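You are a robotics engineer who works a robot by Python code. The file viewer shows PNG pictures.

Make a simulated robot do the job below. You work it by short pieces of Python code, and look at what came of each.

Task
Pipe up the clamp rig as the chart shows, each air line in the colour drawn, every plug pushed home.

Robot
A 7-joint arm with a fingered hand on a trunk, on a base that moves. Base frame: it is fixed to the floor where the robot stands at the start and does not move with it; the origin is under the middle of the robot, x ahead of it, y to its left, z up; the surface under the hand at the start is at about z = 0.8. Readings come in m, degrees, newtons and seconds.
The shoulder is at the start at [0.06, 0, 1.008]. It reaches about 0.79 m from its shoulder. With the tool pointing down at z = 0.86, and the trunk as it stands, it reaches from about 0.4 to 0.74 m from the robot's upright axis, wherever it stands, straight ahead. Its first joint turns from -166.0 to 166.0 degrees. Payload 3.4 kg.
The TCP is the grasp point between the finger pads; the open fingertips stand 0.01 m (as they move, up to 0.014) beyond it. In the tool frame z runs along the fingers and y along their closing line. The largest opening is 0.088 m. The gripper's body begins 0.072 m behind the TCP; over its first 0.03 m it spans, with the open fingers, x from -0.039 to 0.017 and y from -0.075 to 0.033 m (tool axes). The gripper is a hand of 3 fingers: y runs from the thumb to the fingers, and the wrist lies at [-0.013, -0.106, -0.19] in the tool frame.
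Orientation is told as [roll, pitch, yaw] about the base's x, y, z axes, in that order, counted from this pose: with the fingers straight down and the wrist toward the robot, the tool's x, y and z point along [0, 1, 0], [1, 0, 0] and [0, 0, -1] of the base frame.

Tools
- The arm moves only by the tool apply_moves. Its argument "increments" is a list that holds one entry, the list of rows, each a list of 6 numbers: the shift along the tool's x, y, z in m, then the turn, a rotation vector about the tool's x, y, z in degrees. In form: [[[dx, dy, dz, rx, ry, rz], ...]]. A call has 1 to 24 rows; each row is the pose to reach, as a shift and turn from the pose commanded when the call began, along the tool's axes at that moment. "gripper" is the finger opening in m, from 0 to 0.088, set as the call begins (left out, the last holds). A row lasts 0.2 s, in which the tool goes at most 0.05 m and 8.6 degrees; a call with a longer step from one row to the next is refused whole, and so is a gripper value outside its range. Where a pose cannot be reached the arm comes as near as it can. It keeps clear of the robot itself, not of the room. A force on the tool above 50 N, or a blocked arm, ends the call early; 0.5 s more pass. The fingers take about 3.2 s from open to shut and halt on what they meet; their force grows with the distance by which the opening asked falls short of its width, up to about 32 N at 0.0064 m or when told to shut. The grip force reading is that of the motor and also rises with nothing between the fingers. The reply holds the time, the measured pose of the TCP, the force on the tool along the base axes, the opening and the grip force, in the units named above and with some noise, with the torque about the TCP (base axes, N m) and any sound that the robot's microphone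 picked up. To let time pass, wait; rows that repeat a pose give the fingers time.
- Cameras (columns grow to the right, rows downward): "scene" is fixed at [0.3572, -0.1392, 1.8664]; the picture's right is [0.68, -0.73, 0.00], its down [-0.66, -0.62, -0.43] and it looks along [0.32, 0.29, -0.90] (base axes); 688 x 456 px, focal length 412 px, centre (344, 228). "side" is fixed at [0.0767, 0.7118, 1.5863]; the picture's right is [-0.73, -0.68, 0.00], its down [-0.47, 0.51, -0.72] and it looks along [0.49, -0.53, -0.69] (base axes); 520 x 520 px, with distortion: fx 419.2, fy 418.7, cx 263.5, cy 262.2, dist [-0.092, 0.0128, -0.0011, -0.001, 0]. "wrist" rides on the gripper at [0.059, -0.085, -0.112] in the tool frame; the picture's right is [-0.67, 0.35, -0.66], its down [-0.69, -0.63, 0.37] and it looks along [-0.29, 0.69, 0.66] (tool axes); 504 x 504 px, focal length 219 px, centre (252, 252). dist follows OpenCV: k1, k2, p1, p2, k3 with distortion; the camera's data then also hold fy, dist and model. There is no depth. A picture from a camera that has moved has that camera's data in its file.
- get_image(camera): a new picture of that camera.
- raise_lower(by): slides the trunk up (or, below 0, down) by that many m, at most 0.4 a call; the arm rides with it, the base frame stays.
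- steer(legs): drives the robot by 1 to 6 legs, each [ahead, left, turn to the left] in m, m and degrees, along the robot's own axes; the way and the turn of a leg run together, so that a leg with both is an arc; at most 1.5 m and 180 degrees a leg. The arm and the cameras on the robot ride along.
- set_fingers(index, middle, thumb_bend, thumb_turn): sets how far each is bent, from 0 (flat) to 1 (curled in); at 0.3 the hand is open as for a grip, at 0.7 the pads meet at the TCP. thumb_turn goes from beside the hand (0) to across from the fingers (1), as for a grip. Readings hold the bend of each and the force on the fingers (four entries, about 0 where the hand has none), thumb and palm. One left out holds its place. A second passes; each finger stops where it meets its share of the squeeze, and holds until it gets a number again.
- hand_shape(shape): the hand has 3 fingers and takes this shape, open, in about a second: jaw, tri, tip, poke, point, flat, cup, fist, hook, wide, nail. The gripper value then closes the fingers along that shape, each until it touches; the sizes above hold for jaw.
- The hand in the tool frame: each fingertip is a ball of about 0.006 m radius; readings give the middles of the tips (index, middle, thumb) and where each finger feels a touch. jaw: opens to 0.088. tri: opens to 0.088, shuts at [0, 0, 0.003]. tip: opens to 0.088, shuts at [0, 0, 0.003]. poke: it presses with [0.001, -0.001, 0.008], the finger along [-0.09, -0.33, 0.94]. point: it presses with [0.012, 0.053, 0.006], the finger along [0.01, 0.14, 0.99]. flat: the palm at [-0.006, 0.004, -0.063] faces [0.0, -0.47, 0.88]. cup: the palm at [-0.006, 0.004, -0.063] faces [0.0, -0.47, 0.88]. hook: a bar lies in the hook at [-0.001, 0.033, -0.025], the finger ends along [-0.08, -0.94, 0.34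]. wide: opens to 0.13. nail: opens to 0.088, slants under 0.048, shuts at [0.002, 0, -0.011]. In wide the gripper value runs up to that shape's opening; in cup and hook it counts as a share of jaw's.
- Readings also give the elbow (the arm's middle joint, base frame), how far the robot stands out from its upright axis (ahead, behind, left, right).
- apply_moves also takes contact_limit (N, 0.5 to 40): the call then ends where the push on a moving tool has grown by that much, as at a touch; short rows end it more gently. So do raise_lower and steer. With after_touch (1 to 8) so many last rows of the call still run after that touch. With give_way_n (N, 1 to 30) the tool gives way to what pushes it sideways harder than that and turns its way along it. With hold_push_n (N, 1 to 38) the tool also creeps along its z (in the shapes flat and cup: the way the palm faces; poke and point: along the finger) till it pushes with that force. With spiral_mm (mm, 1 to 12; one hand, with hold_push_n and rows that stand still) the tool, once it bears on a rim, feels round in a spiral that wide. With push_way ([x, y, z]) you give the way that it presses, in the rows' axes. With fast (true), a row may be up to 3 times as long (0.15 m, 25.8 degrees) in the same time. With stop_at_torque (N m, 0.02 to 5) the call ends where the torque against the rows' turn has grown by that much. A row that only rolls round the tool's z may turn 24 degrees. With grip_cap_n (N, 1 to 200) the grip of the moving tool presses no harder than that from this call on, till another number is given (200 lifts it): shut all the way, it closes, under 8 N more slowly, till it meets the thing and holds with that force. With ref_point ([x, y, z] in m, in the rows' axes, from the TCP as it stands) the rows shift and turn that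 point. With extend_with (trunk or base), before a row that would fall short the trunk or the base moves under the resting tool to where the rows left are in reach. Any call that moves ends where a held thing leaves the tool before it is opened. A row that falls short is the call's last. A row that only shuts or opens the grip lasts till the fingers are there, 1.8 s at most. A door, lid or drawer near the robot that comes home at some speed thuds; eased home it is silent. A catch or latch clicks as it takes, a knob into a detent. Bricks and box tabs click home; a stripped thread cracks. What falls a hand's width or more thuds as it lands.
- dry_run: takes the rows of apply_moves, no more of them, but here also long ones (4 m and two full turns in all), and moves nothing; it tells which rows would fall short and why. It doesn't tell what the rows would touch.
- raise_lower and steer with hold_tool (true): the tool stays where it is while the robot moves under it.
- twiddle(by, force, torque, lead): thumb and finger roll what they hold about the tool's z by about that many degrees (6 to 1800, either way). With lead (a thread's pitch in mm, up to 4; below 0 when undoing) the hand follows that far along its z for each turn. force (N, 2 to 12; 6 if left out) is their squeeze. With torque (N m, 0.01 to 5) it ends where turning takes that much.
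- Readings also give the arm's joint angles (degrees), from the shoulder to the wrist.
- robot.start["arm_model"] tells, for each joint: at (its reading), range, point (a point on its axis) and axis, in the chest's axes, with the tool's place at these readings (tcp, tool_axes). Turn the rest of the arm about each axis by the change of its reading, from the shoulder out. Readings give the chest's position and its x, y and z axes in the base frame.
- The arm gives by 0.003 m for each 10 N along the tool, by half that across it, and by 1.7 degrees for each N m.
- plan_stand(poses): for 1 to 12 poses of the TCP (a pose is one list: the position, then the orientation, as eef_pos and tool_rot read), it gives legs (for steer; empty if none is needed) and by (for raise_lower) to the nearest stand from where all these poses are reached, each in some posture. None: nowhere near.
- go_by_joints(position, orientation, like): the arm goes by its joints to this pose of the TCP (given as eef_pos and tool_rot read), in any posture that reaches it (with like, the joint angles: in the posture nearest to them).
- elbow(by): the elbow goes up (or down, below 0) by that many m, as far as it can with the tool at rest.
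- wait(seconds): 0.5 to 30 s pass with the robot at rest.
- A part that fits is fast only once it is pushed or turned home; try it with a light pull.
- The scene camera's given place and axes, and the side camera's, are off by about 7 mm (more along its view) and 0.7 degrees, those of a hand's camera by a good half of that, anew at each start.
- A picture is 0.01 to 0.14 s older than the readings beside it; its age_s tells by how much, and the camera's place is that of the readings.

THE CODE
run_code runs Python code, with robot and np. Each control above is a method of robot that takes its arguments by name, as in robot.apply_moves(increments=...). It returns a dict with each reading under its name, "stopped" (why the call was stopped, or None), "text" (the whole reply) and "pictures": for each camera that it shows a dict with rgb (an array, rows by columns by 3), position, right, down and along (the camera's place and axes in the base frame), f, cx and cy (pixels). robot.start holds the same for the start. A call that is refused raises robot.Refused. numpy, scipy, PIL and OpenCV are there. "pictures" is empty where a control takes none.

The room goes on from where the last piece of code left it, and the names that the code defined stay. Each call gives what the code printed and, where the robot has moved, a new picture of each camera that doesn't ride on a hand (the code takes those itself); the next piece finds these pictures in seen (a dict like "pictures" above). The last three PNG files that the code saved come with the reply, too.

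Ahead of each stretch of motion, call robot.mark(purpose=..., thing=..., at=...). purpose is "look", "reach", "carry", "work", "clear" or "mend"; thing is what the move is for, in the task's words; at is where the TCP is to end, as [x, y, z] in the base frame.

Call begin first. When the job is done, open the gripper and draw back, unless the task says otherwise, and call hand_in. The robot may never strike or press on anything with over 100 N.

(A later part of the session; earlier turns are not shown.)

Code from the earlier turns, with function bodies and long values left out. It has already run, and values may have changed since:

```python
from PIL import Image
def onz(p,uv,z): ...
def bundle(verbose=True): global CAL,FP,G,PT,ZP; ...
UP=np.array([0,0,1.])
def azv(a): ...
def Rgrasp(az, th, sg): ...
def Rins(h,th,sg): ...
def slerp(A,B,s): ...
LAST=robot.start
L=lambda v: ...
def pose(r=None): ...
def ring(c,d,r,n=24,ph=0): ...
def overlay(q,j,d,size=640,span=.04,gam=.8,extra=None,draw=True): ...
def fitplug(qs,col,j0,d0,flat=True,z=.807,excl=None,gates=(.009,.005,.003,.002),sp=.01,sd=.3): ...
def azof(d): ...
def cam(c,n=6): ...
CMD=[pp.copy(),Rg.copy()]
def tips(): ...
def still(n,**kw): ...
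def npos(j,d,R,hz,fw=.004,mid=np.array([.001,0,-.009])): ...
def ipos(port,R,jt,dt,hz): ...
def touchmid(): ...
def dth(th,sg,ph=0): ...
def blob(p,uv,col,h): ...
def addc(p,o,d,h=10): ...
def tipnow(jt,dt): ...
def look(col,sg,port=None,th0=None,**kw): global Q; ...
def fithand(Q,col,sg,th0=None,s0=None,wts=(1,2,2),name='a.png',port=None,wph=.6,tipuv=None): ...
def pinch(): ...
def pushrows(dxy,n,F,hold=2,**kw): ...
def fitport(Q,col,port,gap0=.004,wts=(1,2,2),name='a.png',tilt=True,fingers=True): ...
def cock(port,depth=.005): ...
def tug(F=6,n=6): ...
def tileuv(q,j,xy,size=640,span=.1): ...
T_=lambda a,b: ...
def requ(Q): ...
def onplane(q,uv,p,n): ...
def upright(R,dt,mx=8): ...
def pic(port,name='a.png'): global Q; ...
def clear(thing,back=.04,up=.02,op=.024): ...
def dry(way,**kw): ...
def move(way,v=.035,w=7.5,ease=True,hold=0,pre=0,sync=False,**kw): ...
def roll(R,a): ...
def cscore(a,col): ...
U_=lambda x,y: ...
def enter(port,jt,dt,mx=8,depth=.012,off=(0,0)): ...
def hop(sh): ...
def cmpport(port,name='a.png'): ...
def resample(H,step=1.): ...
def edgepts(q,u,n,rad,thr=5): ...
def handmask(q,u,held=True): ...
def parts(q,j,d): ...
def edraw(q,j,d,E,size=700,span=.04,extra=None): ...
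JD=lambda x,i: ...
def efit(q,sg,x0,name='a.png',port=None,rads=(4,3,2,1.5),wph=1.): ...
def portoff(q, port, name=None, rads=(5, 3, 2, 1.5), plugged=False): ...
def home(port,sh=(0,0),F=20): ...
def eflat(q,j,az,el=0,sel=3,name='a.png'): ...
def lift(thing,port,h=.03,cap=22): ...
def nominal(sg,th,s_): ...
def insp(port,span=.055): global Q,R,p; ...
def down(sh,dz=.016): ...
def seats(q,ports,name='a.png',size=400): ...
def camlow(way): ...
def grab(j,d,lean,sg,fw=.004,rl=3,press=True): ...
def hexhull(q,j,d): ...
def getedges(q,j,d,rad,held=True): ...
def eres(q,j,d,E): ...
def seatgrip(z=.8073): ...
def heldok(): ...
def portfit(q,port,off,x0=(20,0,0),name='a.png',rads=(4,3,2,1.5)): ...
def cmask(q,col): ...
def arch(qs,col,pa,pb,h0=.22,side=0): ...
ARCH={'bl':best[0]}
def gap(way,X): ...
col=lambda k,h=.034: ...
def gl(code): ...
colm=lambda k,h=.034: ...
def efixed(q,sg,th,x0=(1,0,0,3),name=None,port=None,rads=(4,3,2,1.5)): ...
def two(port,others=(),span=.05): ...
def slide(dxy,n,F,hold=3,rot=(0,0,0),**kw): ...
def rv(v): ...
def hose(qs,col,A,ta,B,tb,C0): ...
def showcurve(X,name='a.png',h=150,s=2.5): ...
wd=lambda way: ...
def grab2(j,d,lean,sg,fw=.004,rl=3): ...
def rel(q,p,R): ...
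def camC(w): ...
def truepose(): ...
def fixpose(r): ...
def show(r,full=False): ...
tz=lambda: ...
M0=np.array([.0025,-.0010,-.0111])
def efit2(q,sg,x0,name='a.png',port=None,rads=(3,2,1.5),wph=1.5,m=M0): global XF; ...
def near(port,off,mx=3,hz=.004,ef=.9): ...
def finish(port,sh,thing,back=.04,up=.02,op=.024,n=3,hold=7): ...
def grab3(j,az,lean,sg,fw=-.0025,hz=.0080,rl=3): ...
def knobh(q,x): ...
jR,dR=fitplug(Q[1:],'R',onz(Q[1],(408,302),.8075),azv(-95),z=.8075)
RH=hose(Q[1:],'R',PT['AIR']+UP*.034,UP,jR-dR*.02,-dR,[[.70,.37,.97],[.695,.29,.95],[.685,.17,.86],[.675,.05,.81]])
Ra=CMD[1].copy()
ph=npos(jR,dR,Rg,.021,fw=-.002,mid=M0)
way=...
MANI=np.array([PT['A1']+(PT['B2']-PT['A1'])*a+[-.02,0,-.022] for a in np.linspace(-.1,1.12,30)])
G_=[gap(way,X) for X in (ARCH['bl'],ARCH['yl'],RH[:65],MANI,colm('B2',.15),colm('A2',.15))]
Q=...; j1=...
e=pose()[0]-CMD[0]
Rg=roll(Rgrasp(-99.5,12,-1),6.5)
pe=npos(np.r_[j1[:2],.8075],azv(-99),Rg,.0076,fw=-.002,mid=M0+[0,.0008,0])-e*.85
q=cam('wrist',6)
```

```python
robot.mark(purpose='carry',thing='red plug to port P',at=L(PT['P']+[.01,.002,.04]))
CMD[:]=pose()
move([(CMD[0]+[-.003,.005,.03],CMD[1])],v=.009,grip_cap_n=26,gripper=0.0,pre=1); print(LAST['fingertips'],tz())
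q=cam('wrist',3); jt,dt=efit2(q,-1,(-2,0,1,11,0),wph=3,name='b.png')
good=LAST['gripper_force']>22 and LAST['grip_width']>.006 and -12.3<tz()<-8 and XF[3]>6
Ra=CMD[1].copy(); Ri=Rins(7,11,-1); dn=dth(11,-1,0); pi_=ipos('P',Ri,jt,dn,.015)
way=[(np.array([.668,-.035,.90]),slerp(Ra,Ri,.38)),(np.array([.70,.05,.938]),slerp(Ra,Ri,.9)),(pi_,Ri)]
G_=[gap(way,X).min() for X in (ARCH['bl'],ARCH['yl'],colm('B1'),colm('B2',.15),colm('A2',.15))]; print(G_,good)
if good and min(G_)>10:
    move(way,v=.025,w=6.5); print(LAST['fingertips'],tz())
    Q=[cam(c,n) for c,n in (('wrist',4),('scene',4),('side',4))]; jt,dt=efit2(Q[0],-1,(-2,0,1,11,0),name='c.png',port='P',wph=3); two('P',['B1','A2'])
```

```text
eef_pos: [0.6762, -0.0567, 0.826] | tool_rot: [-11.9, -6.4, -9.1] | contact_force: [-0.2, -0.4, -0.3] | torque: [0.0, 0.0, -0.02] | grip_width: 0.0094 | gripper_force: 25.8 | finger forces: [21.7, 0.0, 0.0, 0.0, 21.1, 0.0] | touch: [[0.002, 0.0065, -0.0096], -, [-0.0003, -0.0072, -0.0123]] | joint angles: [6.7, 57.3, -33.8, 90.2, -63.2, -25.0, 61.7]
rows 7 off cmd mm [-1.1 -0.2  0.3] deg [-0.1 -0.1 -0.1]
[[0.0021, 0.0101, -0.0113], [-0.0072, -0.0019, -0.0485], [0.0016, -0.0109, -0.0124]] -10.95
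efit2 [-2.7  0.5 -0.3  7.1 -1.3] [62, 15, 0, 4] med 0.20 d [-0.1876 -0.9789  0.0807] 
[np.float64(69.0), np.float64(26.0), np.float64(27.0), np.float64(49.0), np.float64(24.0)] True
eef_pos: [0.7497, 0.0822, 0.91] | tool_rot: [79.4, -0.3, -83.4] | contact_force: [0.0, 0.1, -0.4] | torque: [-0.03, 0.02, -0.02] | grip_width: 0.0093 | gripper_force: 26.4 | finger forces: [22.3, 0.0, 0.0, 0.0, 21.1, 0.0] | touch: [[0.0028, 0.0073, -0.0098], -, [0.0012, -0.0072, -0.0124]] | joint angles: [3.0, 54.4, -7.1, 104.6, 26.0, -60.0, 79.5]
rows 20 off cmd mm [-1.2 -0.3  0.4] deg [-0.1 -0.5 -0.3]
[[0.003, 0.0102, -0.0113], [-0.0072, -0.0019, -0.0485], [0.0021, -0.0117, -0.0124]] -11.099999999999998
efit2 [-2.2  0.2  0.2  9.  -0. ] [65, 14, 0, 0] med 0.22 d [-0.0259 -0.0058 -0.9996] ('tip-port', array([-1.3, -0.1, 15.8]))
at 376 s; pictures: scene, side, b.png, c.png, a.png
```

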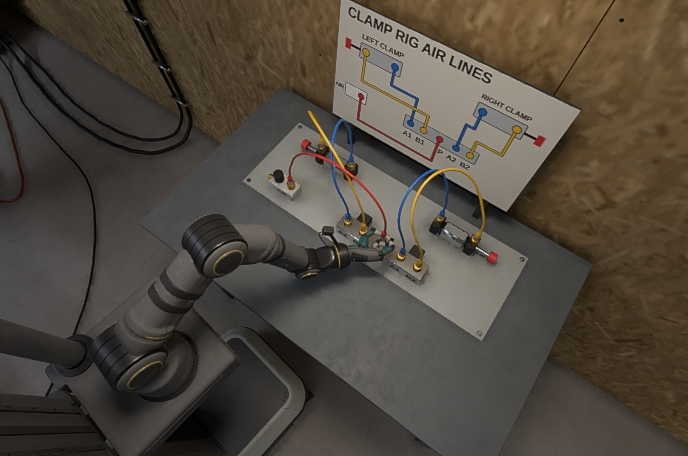

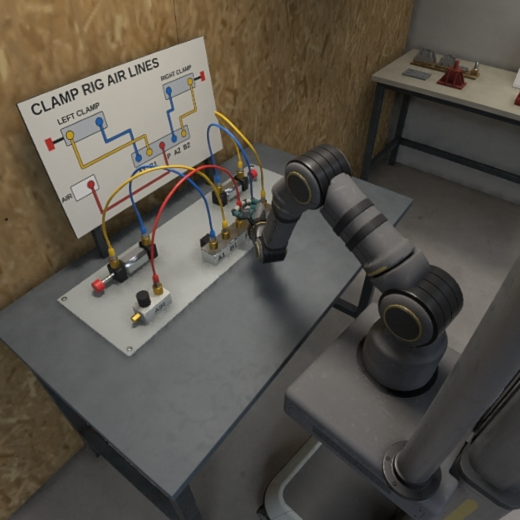

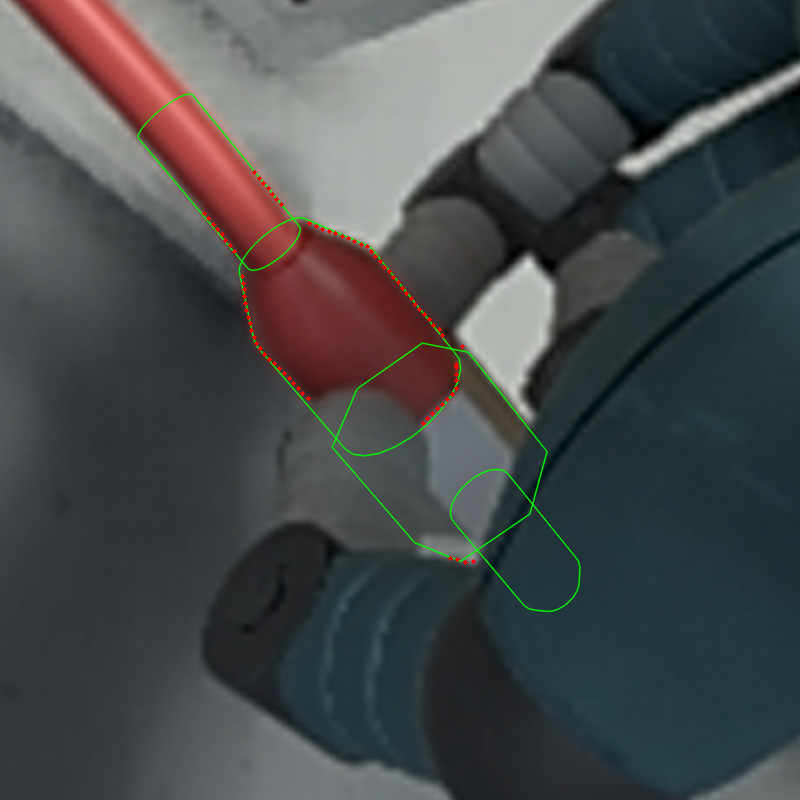

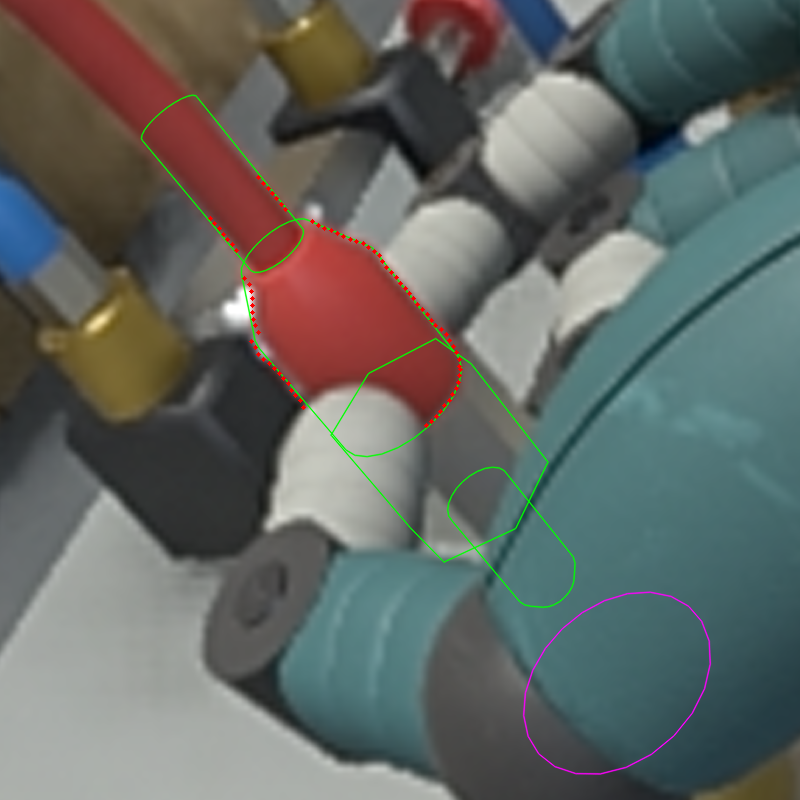

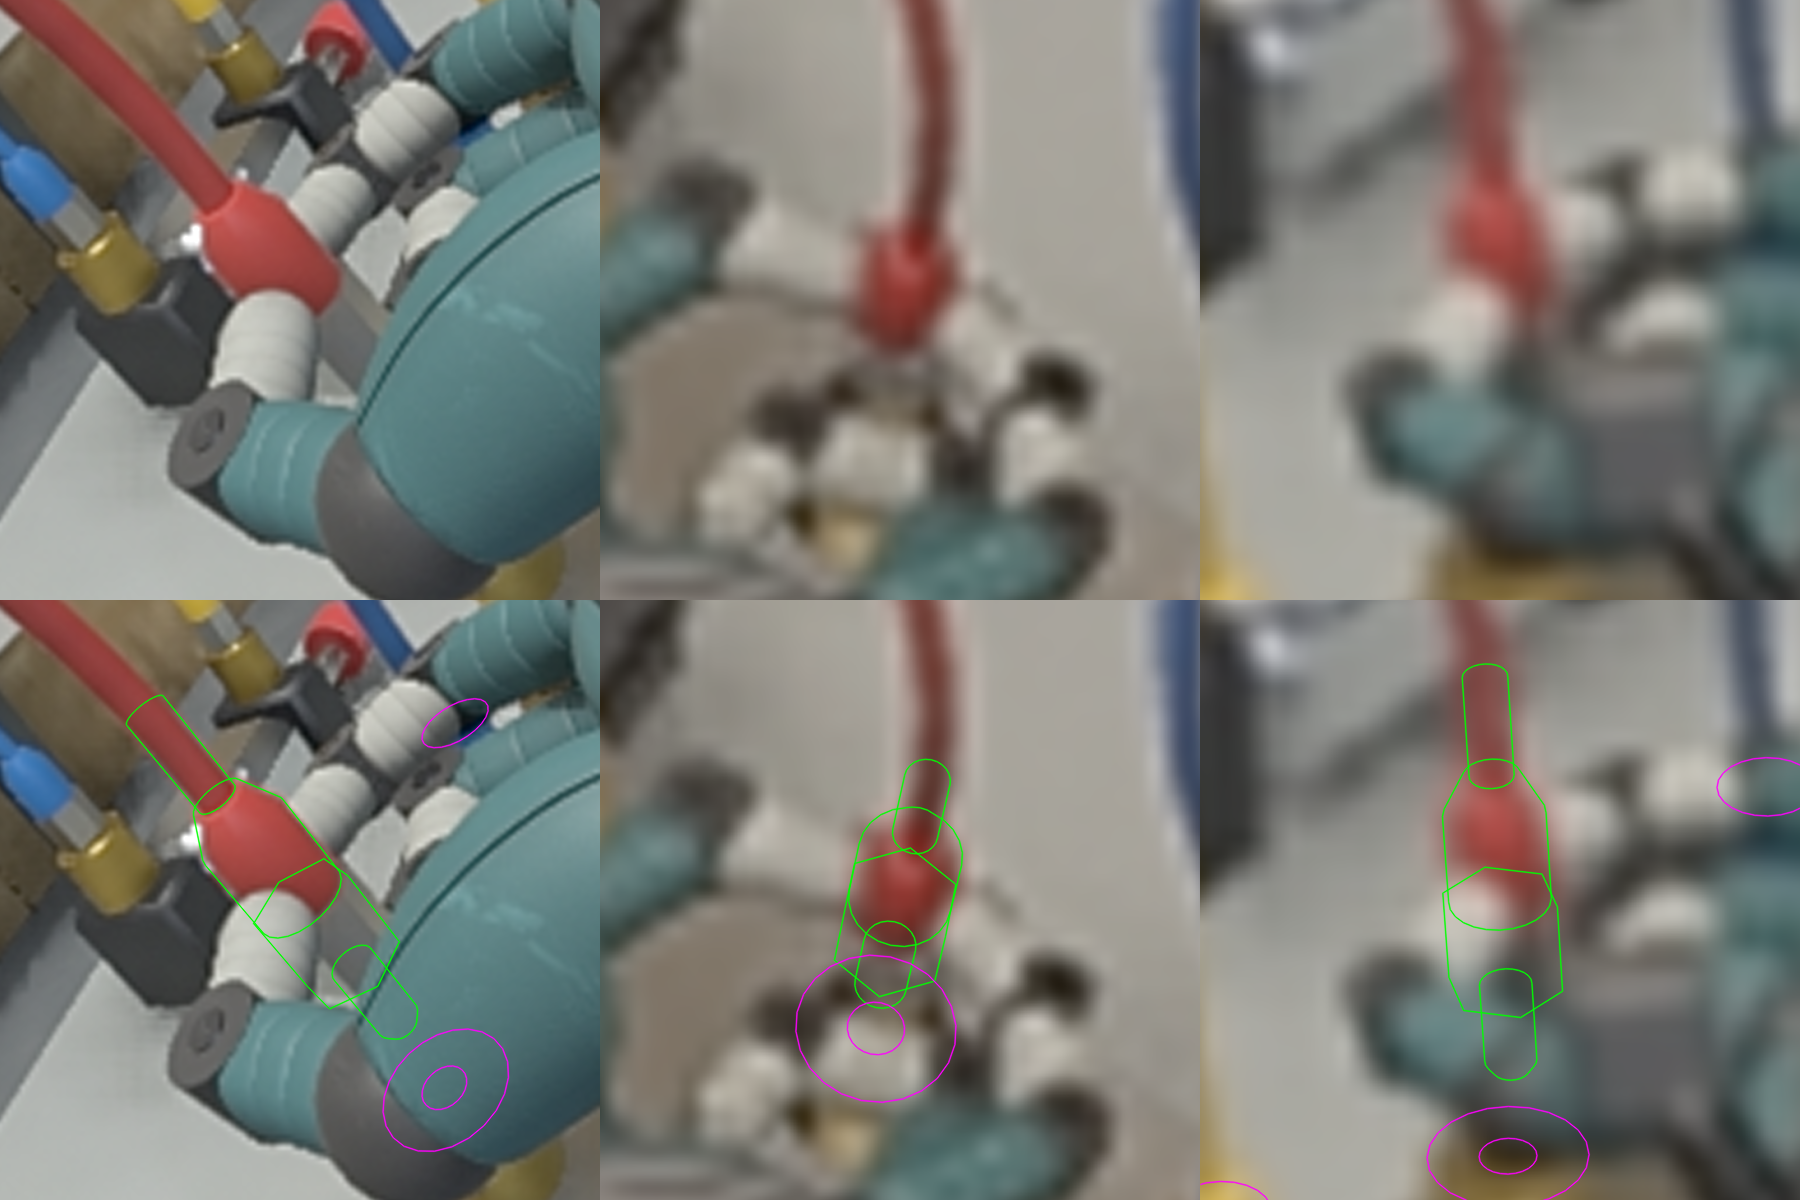

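```python
off=portoff(Q[0],'B1',plugged=True); portoff(Q[0],'RB',plugged=True)
jt,dt=efit2(Q[0],-1,(-2,0,.3,8,0),name=None,port='P',wph=1.5)
if not 6<XF[3]<11: jt,dt=efit2(Q[0],-1,(-2,0,.3,9,0),name=None,port='P',wph=3)
robot.mark(purpose='work',thing='red plug into port P',at=L(ipos('P',pose()[1],jt,dt,-.014)))
near('P',np.clip(off*1000*.7,-1.5,1.5),mx=2,ef=.7)
Q=[cam(c,n) for c,n in (('wrist',6),('scene',10),('side',10))]; jt,dt=efit2(Q[0],-1,(-2,0,.3,8,0),name=None,port='P',wph=2); off=portoff(Q[0],'B1',plugged=True,name='c.png'); two('P',['B1','A2'])
```

```text
B1 seen shifted by mm [0.3 0.5 0.2] lateral 0.5 along [ 0.15  0.99 -0.  ] up 0.3 134 med 0.13
RB seen shifted by mm [0.3 0.2 0.5] lateral 0.3 along [ 0.48  0.88 -0.  ] up 0.5 44 med 0.08
efit2 [-2.2  0.2  0.2  8.8 -0.2] [65, 14, 0, 0] med 0.21 d [-0.0312 -0.003  -0.9995] ('tip-port', array([-1.5,  0. , 15.8]))
eef_pos: [0.7502, 0.0812, 0.8983] | tool_rot: [80.6, 0.1, -83.2] | contact_force: [-0.1, 0.2, -0.4] | torque: [-0.03, -0.04, 0.02] | grip_width: 0.0093 | gripper_force: 25.8 | finger forces: [22.2, 0.0, 0.0, 0.1, 21.1, 0.0] | touch: [[0.0022, 0.0077, -0.0104], -, [0.0006, -0.0078, -0.0124]] | joint angles: [3.3, 57.3, -6.6, 102.9, 25.7, -62.1, 81.0]
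rows 6 off cmd mm [-1.3  0.6 -0.7] deg [ 0.   0.1 -0.2]
[[0.003, 0.0102, -0.0113], [-0.0072, -0.0019, -0.0485], [0.0021, -0.0117, -0.0124]]
efit2 [-2.3  0.3  0.2  7.2 -0.8] [63, 14, 0, 1] med 0.18 d [-0.0382  0.0083 -0.9992] ('tip-port', array([-1.4,  1.2,  3.1]))
B1 seen shifted by mm [-0.   0.8 -0.1] lateral 0.8 along [ 0.15  0.99 -0.  ] up -0.2 140 med 0.12
at 378 s; pictures: scene, side, c.png, a.png
```

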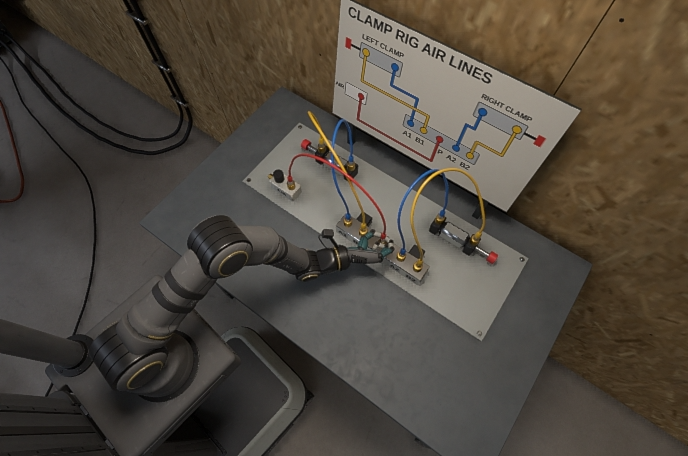

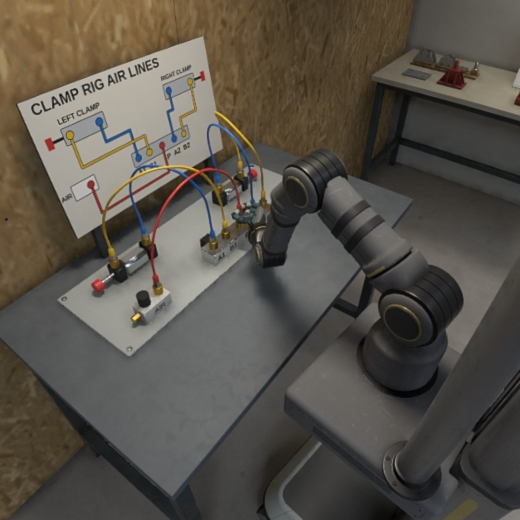

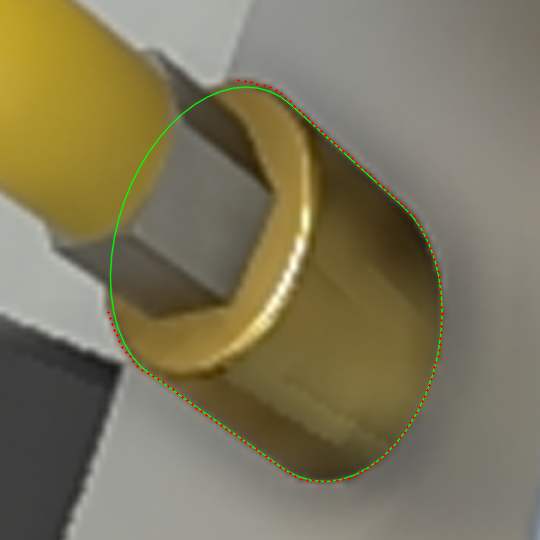

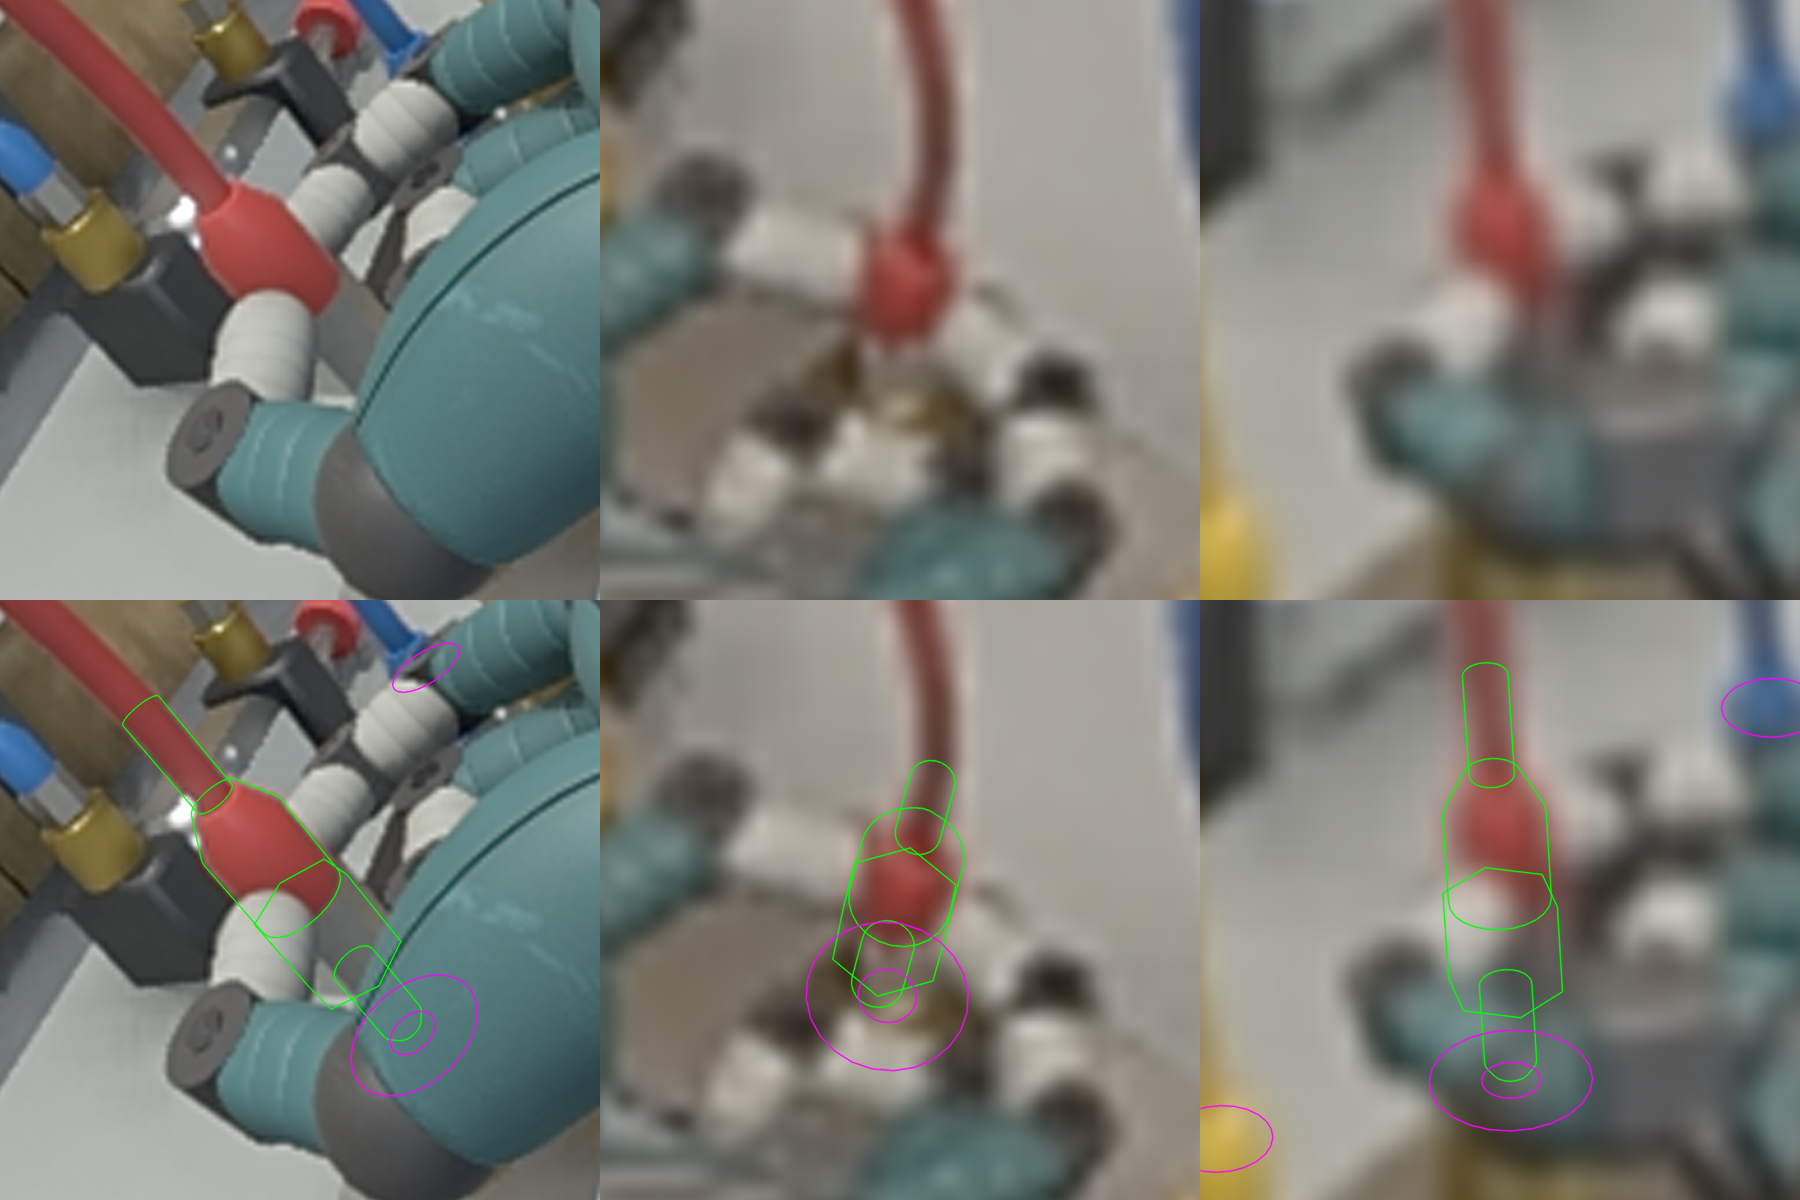

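```python
c,Rc=CMD; sh=np.array([1.4,-.35,0])*1e-3
move([(c+sh-UP*.001,Rc),(c+sh-UP*.014,Rc)],v=.0015,ease=False,contact_limit=4)
print('tip-port',((tipnow(jt,dt)-PT['P'])*1000).round(1),LAST['fingertips'])
Q=[cam(c,n) for c,n in (('wrist',5),('scene',6),('side',6))]; jt,dt=efit2(Q[0],-1,(-2,0,.3,8,0),name=None,port='P',wph=2); off=portoff(Q[0],'B1',plugged=True); two('P',['B1','A2'])
```

```text
eef_pos: [0.7521, 0.0823, 0.8943] | tool_rot: [80.8, -0.1, -83.3] | contact_force: [-0.5, -0.8, 1.1] | torque: [-0.05, 0.03, 0.02] | grip_width: 0.0093 | gripper_force: 26.8 | finger forces: [23.1, 0.0, 0.1, 0.1, 20.5, 0.0] | touch: [[0.002, 0.0071, -0.0099], -, [0.002, -0.0077, -0.0119]] | joint angles: [3.4, 58.4, -6.6, 101.9, 25.7, -62.3, 81.0] | stopped in row 7: the force on the tool changed by as much as was asked; the commanded pose now lies on the ro
rows 10 off cmd mm [0. 0. 0.] deg [0. 0. 0.]
tip-port [ 0.9  1.8 -0.7] [[0.003, 0.0102, -0.0113], [-0.0072, -0.0019, -0.0485], [0.0029, -0.0117, -0.0132]]
efit2 [-2.   0.3  0.6  7.9 -1.2] [62, 14, 0, 1] med 0.18 d [-0.0248  0.016  -0.9996] ('tip-port', array([ 1.7,  2.2, -0.4]))
B1 seen shifted by mm [0.7 2.  0.3] lateral 2.1 along [ 0.16  0.99 -0.  ] up 0.5 144 med 0.13
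at 380 s; pictures: scene, side, a.png
```

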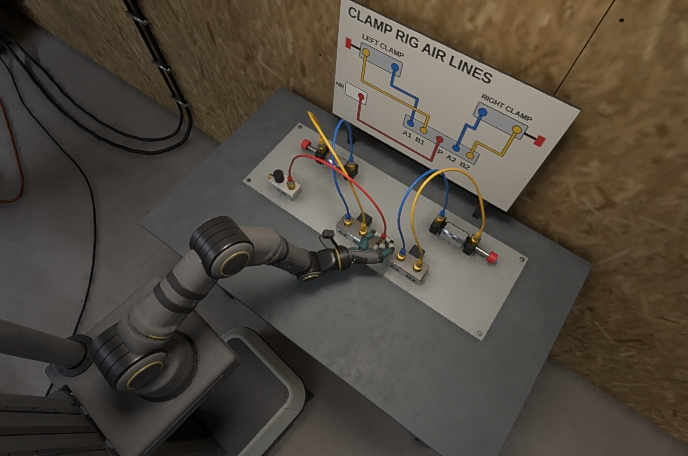

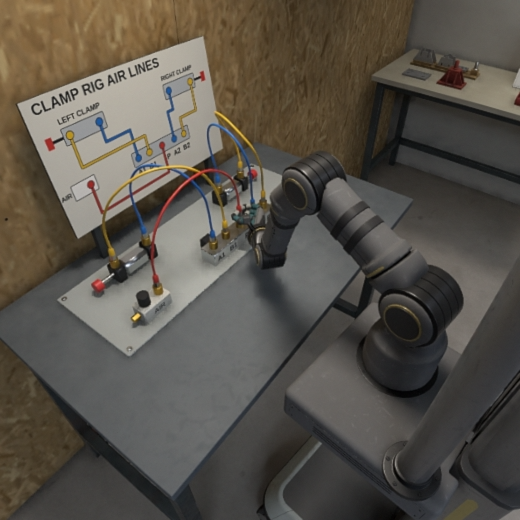

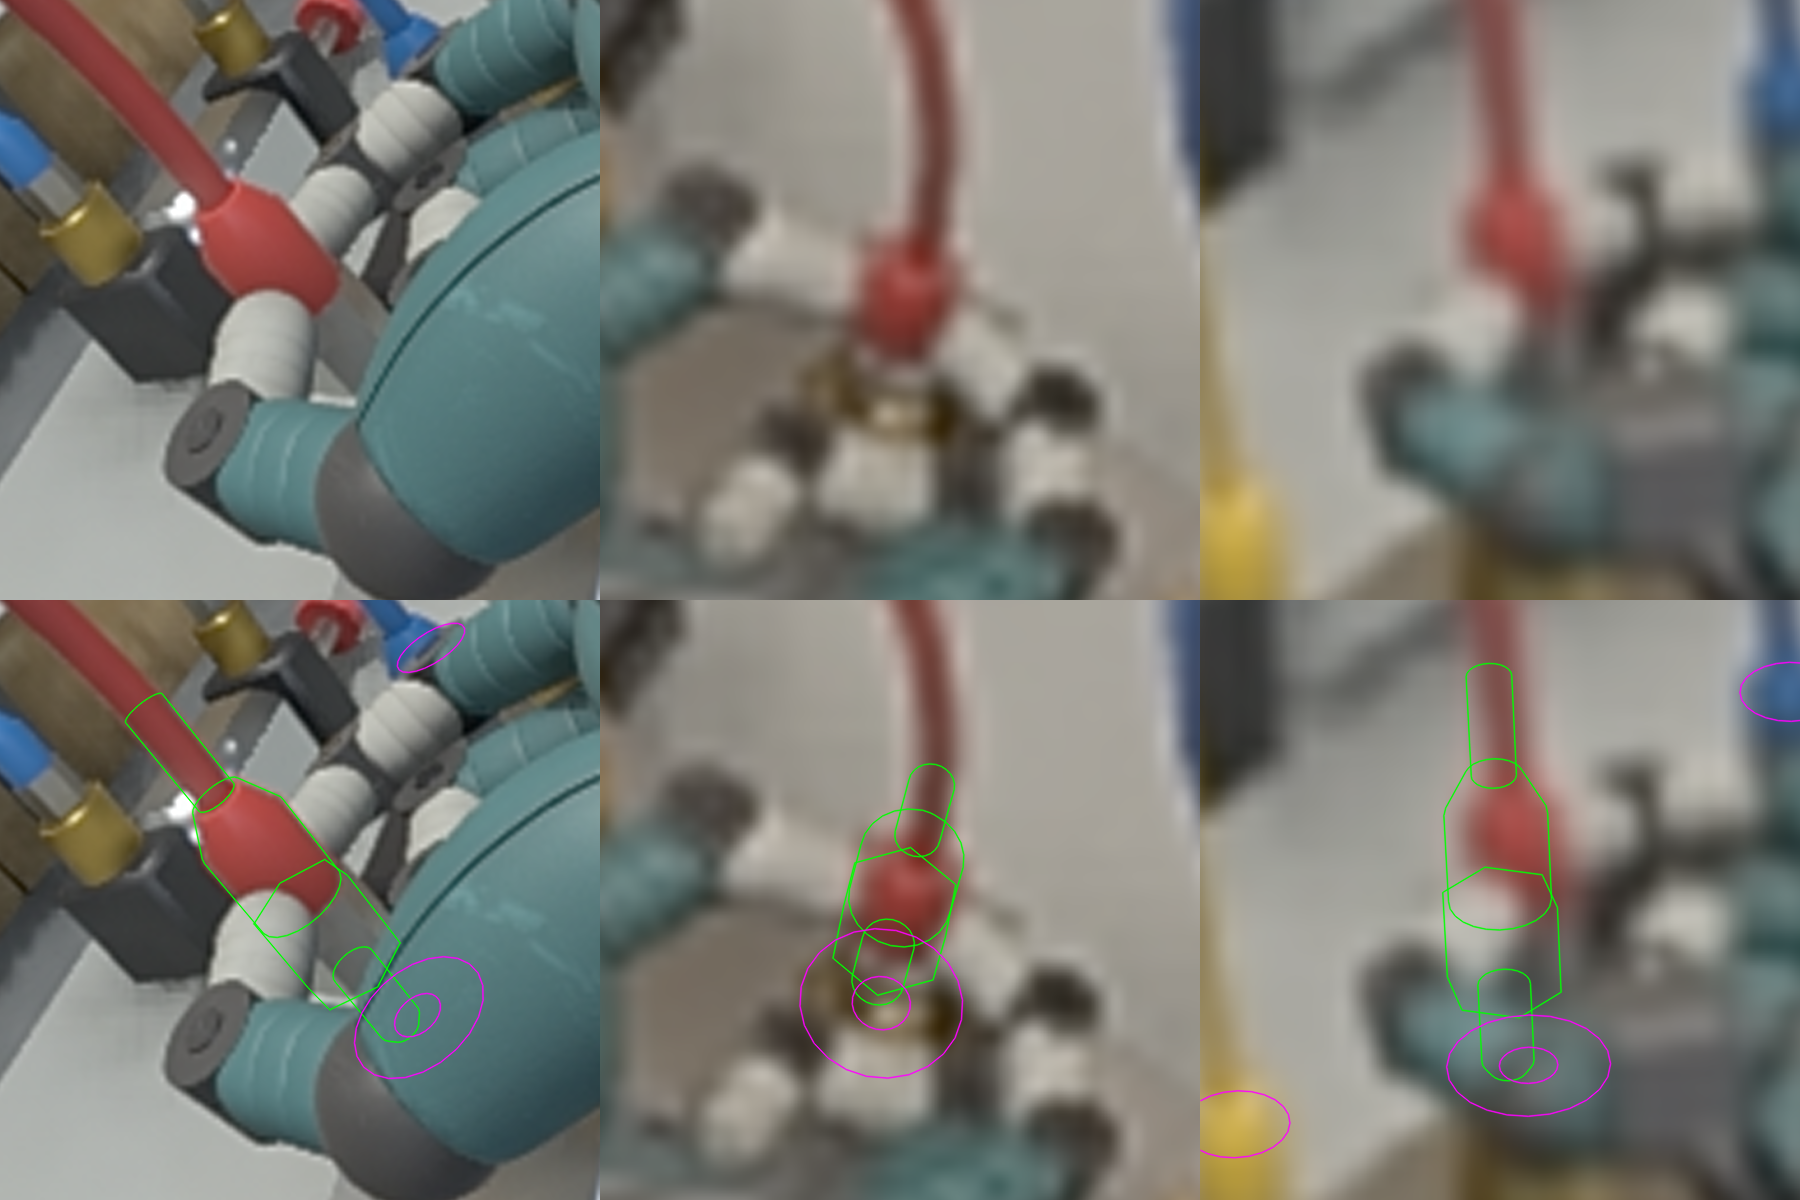

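```python
p,R=pose(); ax_=np.cross(-UP,azv(-45)); rot_=R.T@ax_*2.6
z0=pinch()[2]
slide((.3,-1.1),5,1.8,hold=3,rot=rot_)
print('sank',(z0-pinch()[2])*1000,'tip-port',((tipnow(jt,dt)-PT['P'])*1000).round(1),LAST['fingertips'])
Q=[cam(c,n) for c,n in (('wrist',5),('scene',6),('side',6))]; jt,dt=efit2(Q[0],-1,(-2,0,.3,8,0),name=None,port='P',wph=1); off=portoff(Q[0],'B1',plugged=True); two('P',['B1','A2'])
```

```text
eef_pos: [0.7521, 0.0807, 0.8952] | tool_rot: [82.3, -1.9, -83.2] | contact_force: [-0.9, 0.0, 1.2] | mean force: [0.05, -0.01, 0.71] | torque: [0.0, 0.0, -0.01] | grip_width: 0.0093 | gripper_force: 26.4 | finger forces: [22.7, 0.0, 0.1, 0.1, 20.6, 0.0] | touch: [[0.0014, 0.0069, -0.0095], -, [0.0023, -0.0083, -0.0116]] | joint angles: [3.2, 60.1, -6.9, 100.9, 25.6, -65.1, 81.1]
sank -0.23903440772099493 tip-port [ 3.7 -0.7 -0.3] [[0.0036, 0.0094, -0.0105], [-0.0072, -0.0019, -0.0485], [0.0029, -0.0117, -0.0132]]
efit2 [-1.9  0.2  0.6  8.  -1.8] [64, 14, 0, 1] med 0.12 d [ 0.0056 -0.0024 -1.    ] ('tip-port', array([ 3.7, -0.3, -0.2]))
B1 seen shifted by mm [1.1 1.  1. ] lateral 1.1 along [ 0.16  0.99 -0.  ] up 1.4 151 med 0.12
at 382 s; pictures: scene, side, a.png
```

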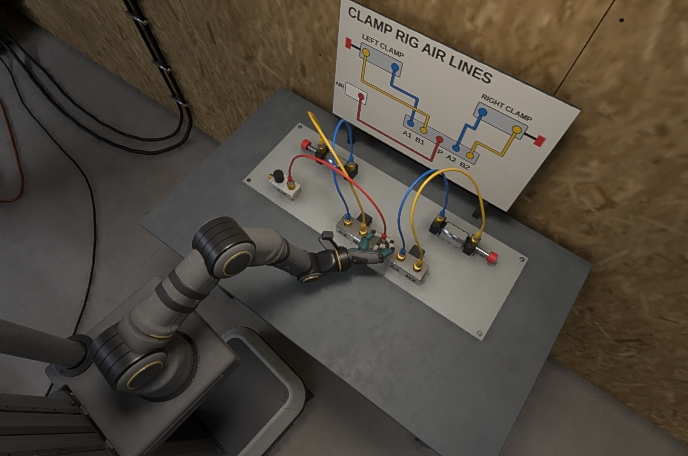

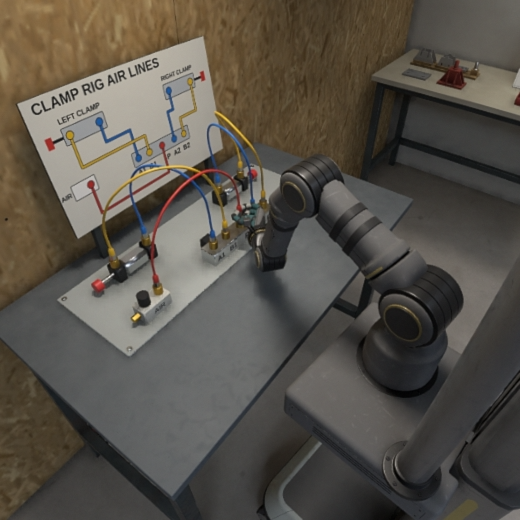

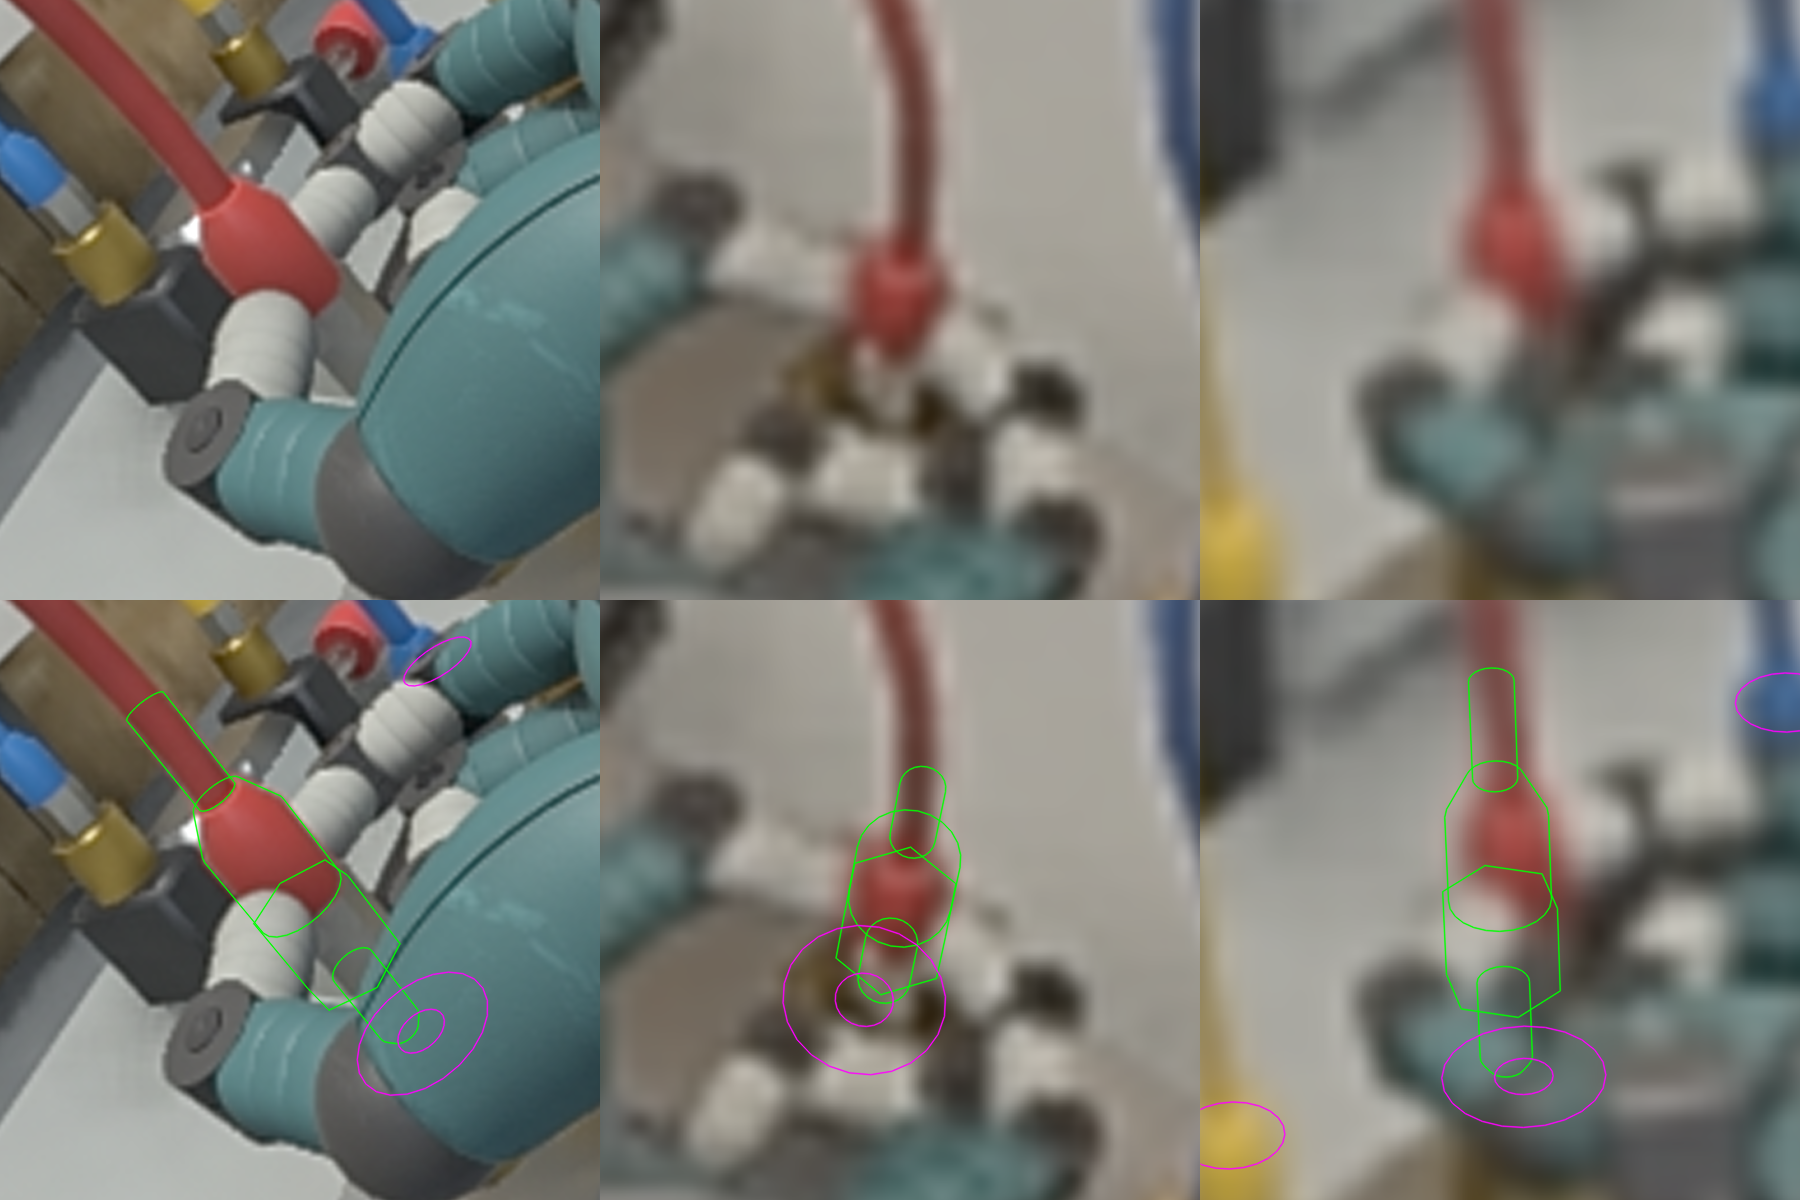

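```python
Q=[cam(c,n) for c,n in (('wrist',16),('scene',24),('side',24))]
_ge=getedges
def getedges(q,j,d,rad,held=True):
    E=_ge(q,j,d,rad,held); E[1]=E[1][:0]; return E
for th in (5,8,11): a,b=efixed(Q[0],-1,th,(-2,0,0,-2+(th-8)*.9),port='P')
a,b=efixed(Q[0],-1,8,(-2,0,0,-2),port='P'); getedges=_ge
p,R=pose(); j_,d_=p+R@a,R@b
for k in ('B1','RB','RY'): portoff(Q[0],k,plugged=True)
ln=lambda A,B:np.array([A,B])
Image.fromarray(np.hstack([overlay(Q[0],j_,d_,900,span=.028,gam=.8,draw=False,extra=[ring(j_+d_*.014,d_,.008),ring(j_,d_,.008),ln(j_-d_*.025,j_+d_*.028)]),overlay(Q[0],j_,d_,900,span=.028,gam=.8,draw=False)])).save('a.png')
ex=[ring(PT['P'],UP,.0112),ring(PT['P']-UP*.0215,UP,.0112),ring(PT['P']+UP*.04,UP,.007),ring(PT['P']+UP*.0143,UP,.0075),ln(PT['P'],PT['P']+UP*.07)]+[ring(PT[k]+UP*.026,UP,.007) for k in ('B1','A2')]
Image.fromarray(np.vstack([np.hstack([overlay(q,PT['P']+UP*.02,-UP,700,span=.06,gam=.7,draw=False,extra=e_) for q in Q[1:]]) for e_ in (None,ex)])).save('b.png')
```

```text
efixed 5 [-2.5 -0.1 -0.7 -4.3] cost 1.91 d [-0.0505  0.0344 -0.9981] [ 1.3  1.2 -0.1]
efixed 8 [-2.4 -0.  -0.7 -1.4] cost 1.94 d [ 0.0073 -0.0098 -0.9999] [ 3.2 -0.2  0.1]
efixed 11 [-2.2 -0.1 -0.8  0.6] cost 2.02 d [ 0.0633 -0.0372 -0.9973] [ 4.9 -1.   0.4]
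efixed 8 [-2.4 -0.  -0.7 -1.4] cost 1.94 d [ 0.0073 -0.0098 -0.9999] [ 3.2 -0.2  0.1]
B1 seen shifted by mm [1.1 1.  1. ] lateral 1.1 along [ 0.16  0.99 -0.  ] up 1.4 151 med 0.12
RB seen shifted by mm [0.8 0.9 0.8] lateral 1.2 along [ 0.48  0.88 -0.  ] up 0.8 46 med 0.10
RY seen shifted by mm [ 0.4  2.  -4.1] lateral 1.7 along [ 0.67  0.74 -0.  ] up -4.2 32 med 0.24
at 382 s; pictures: a.png, b.png
```

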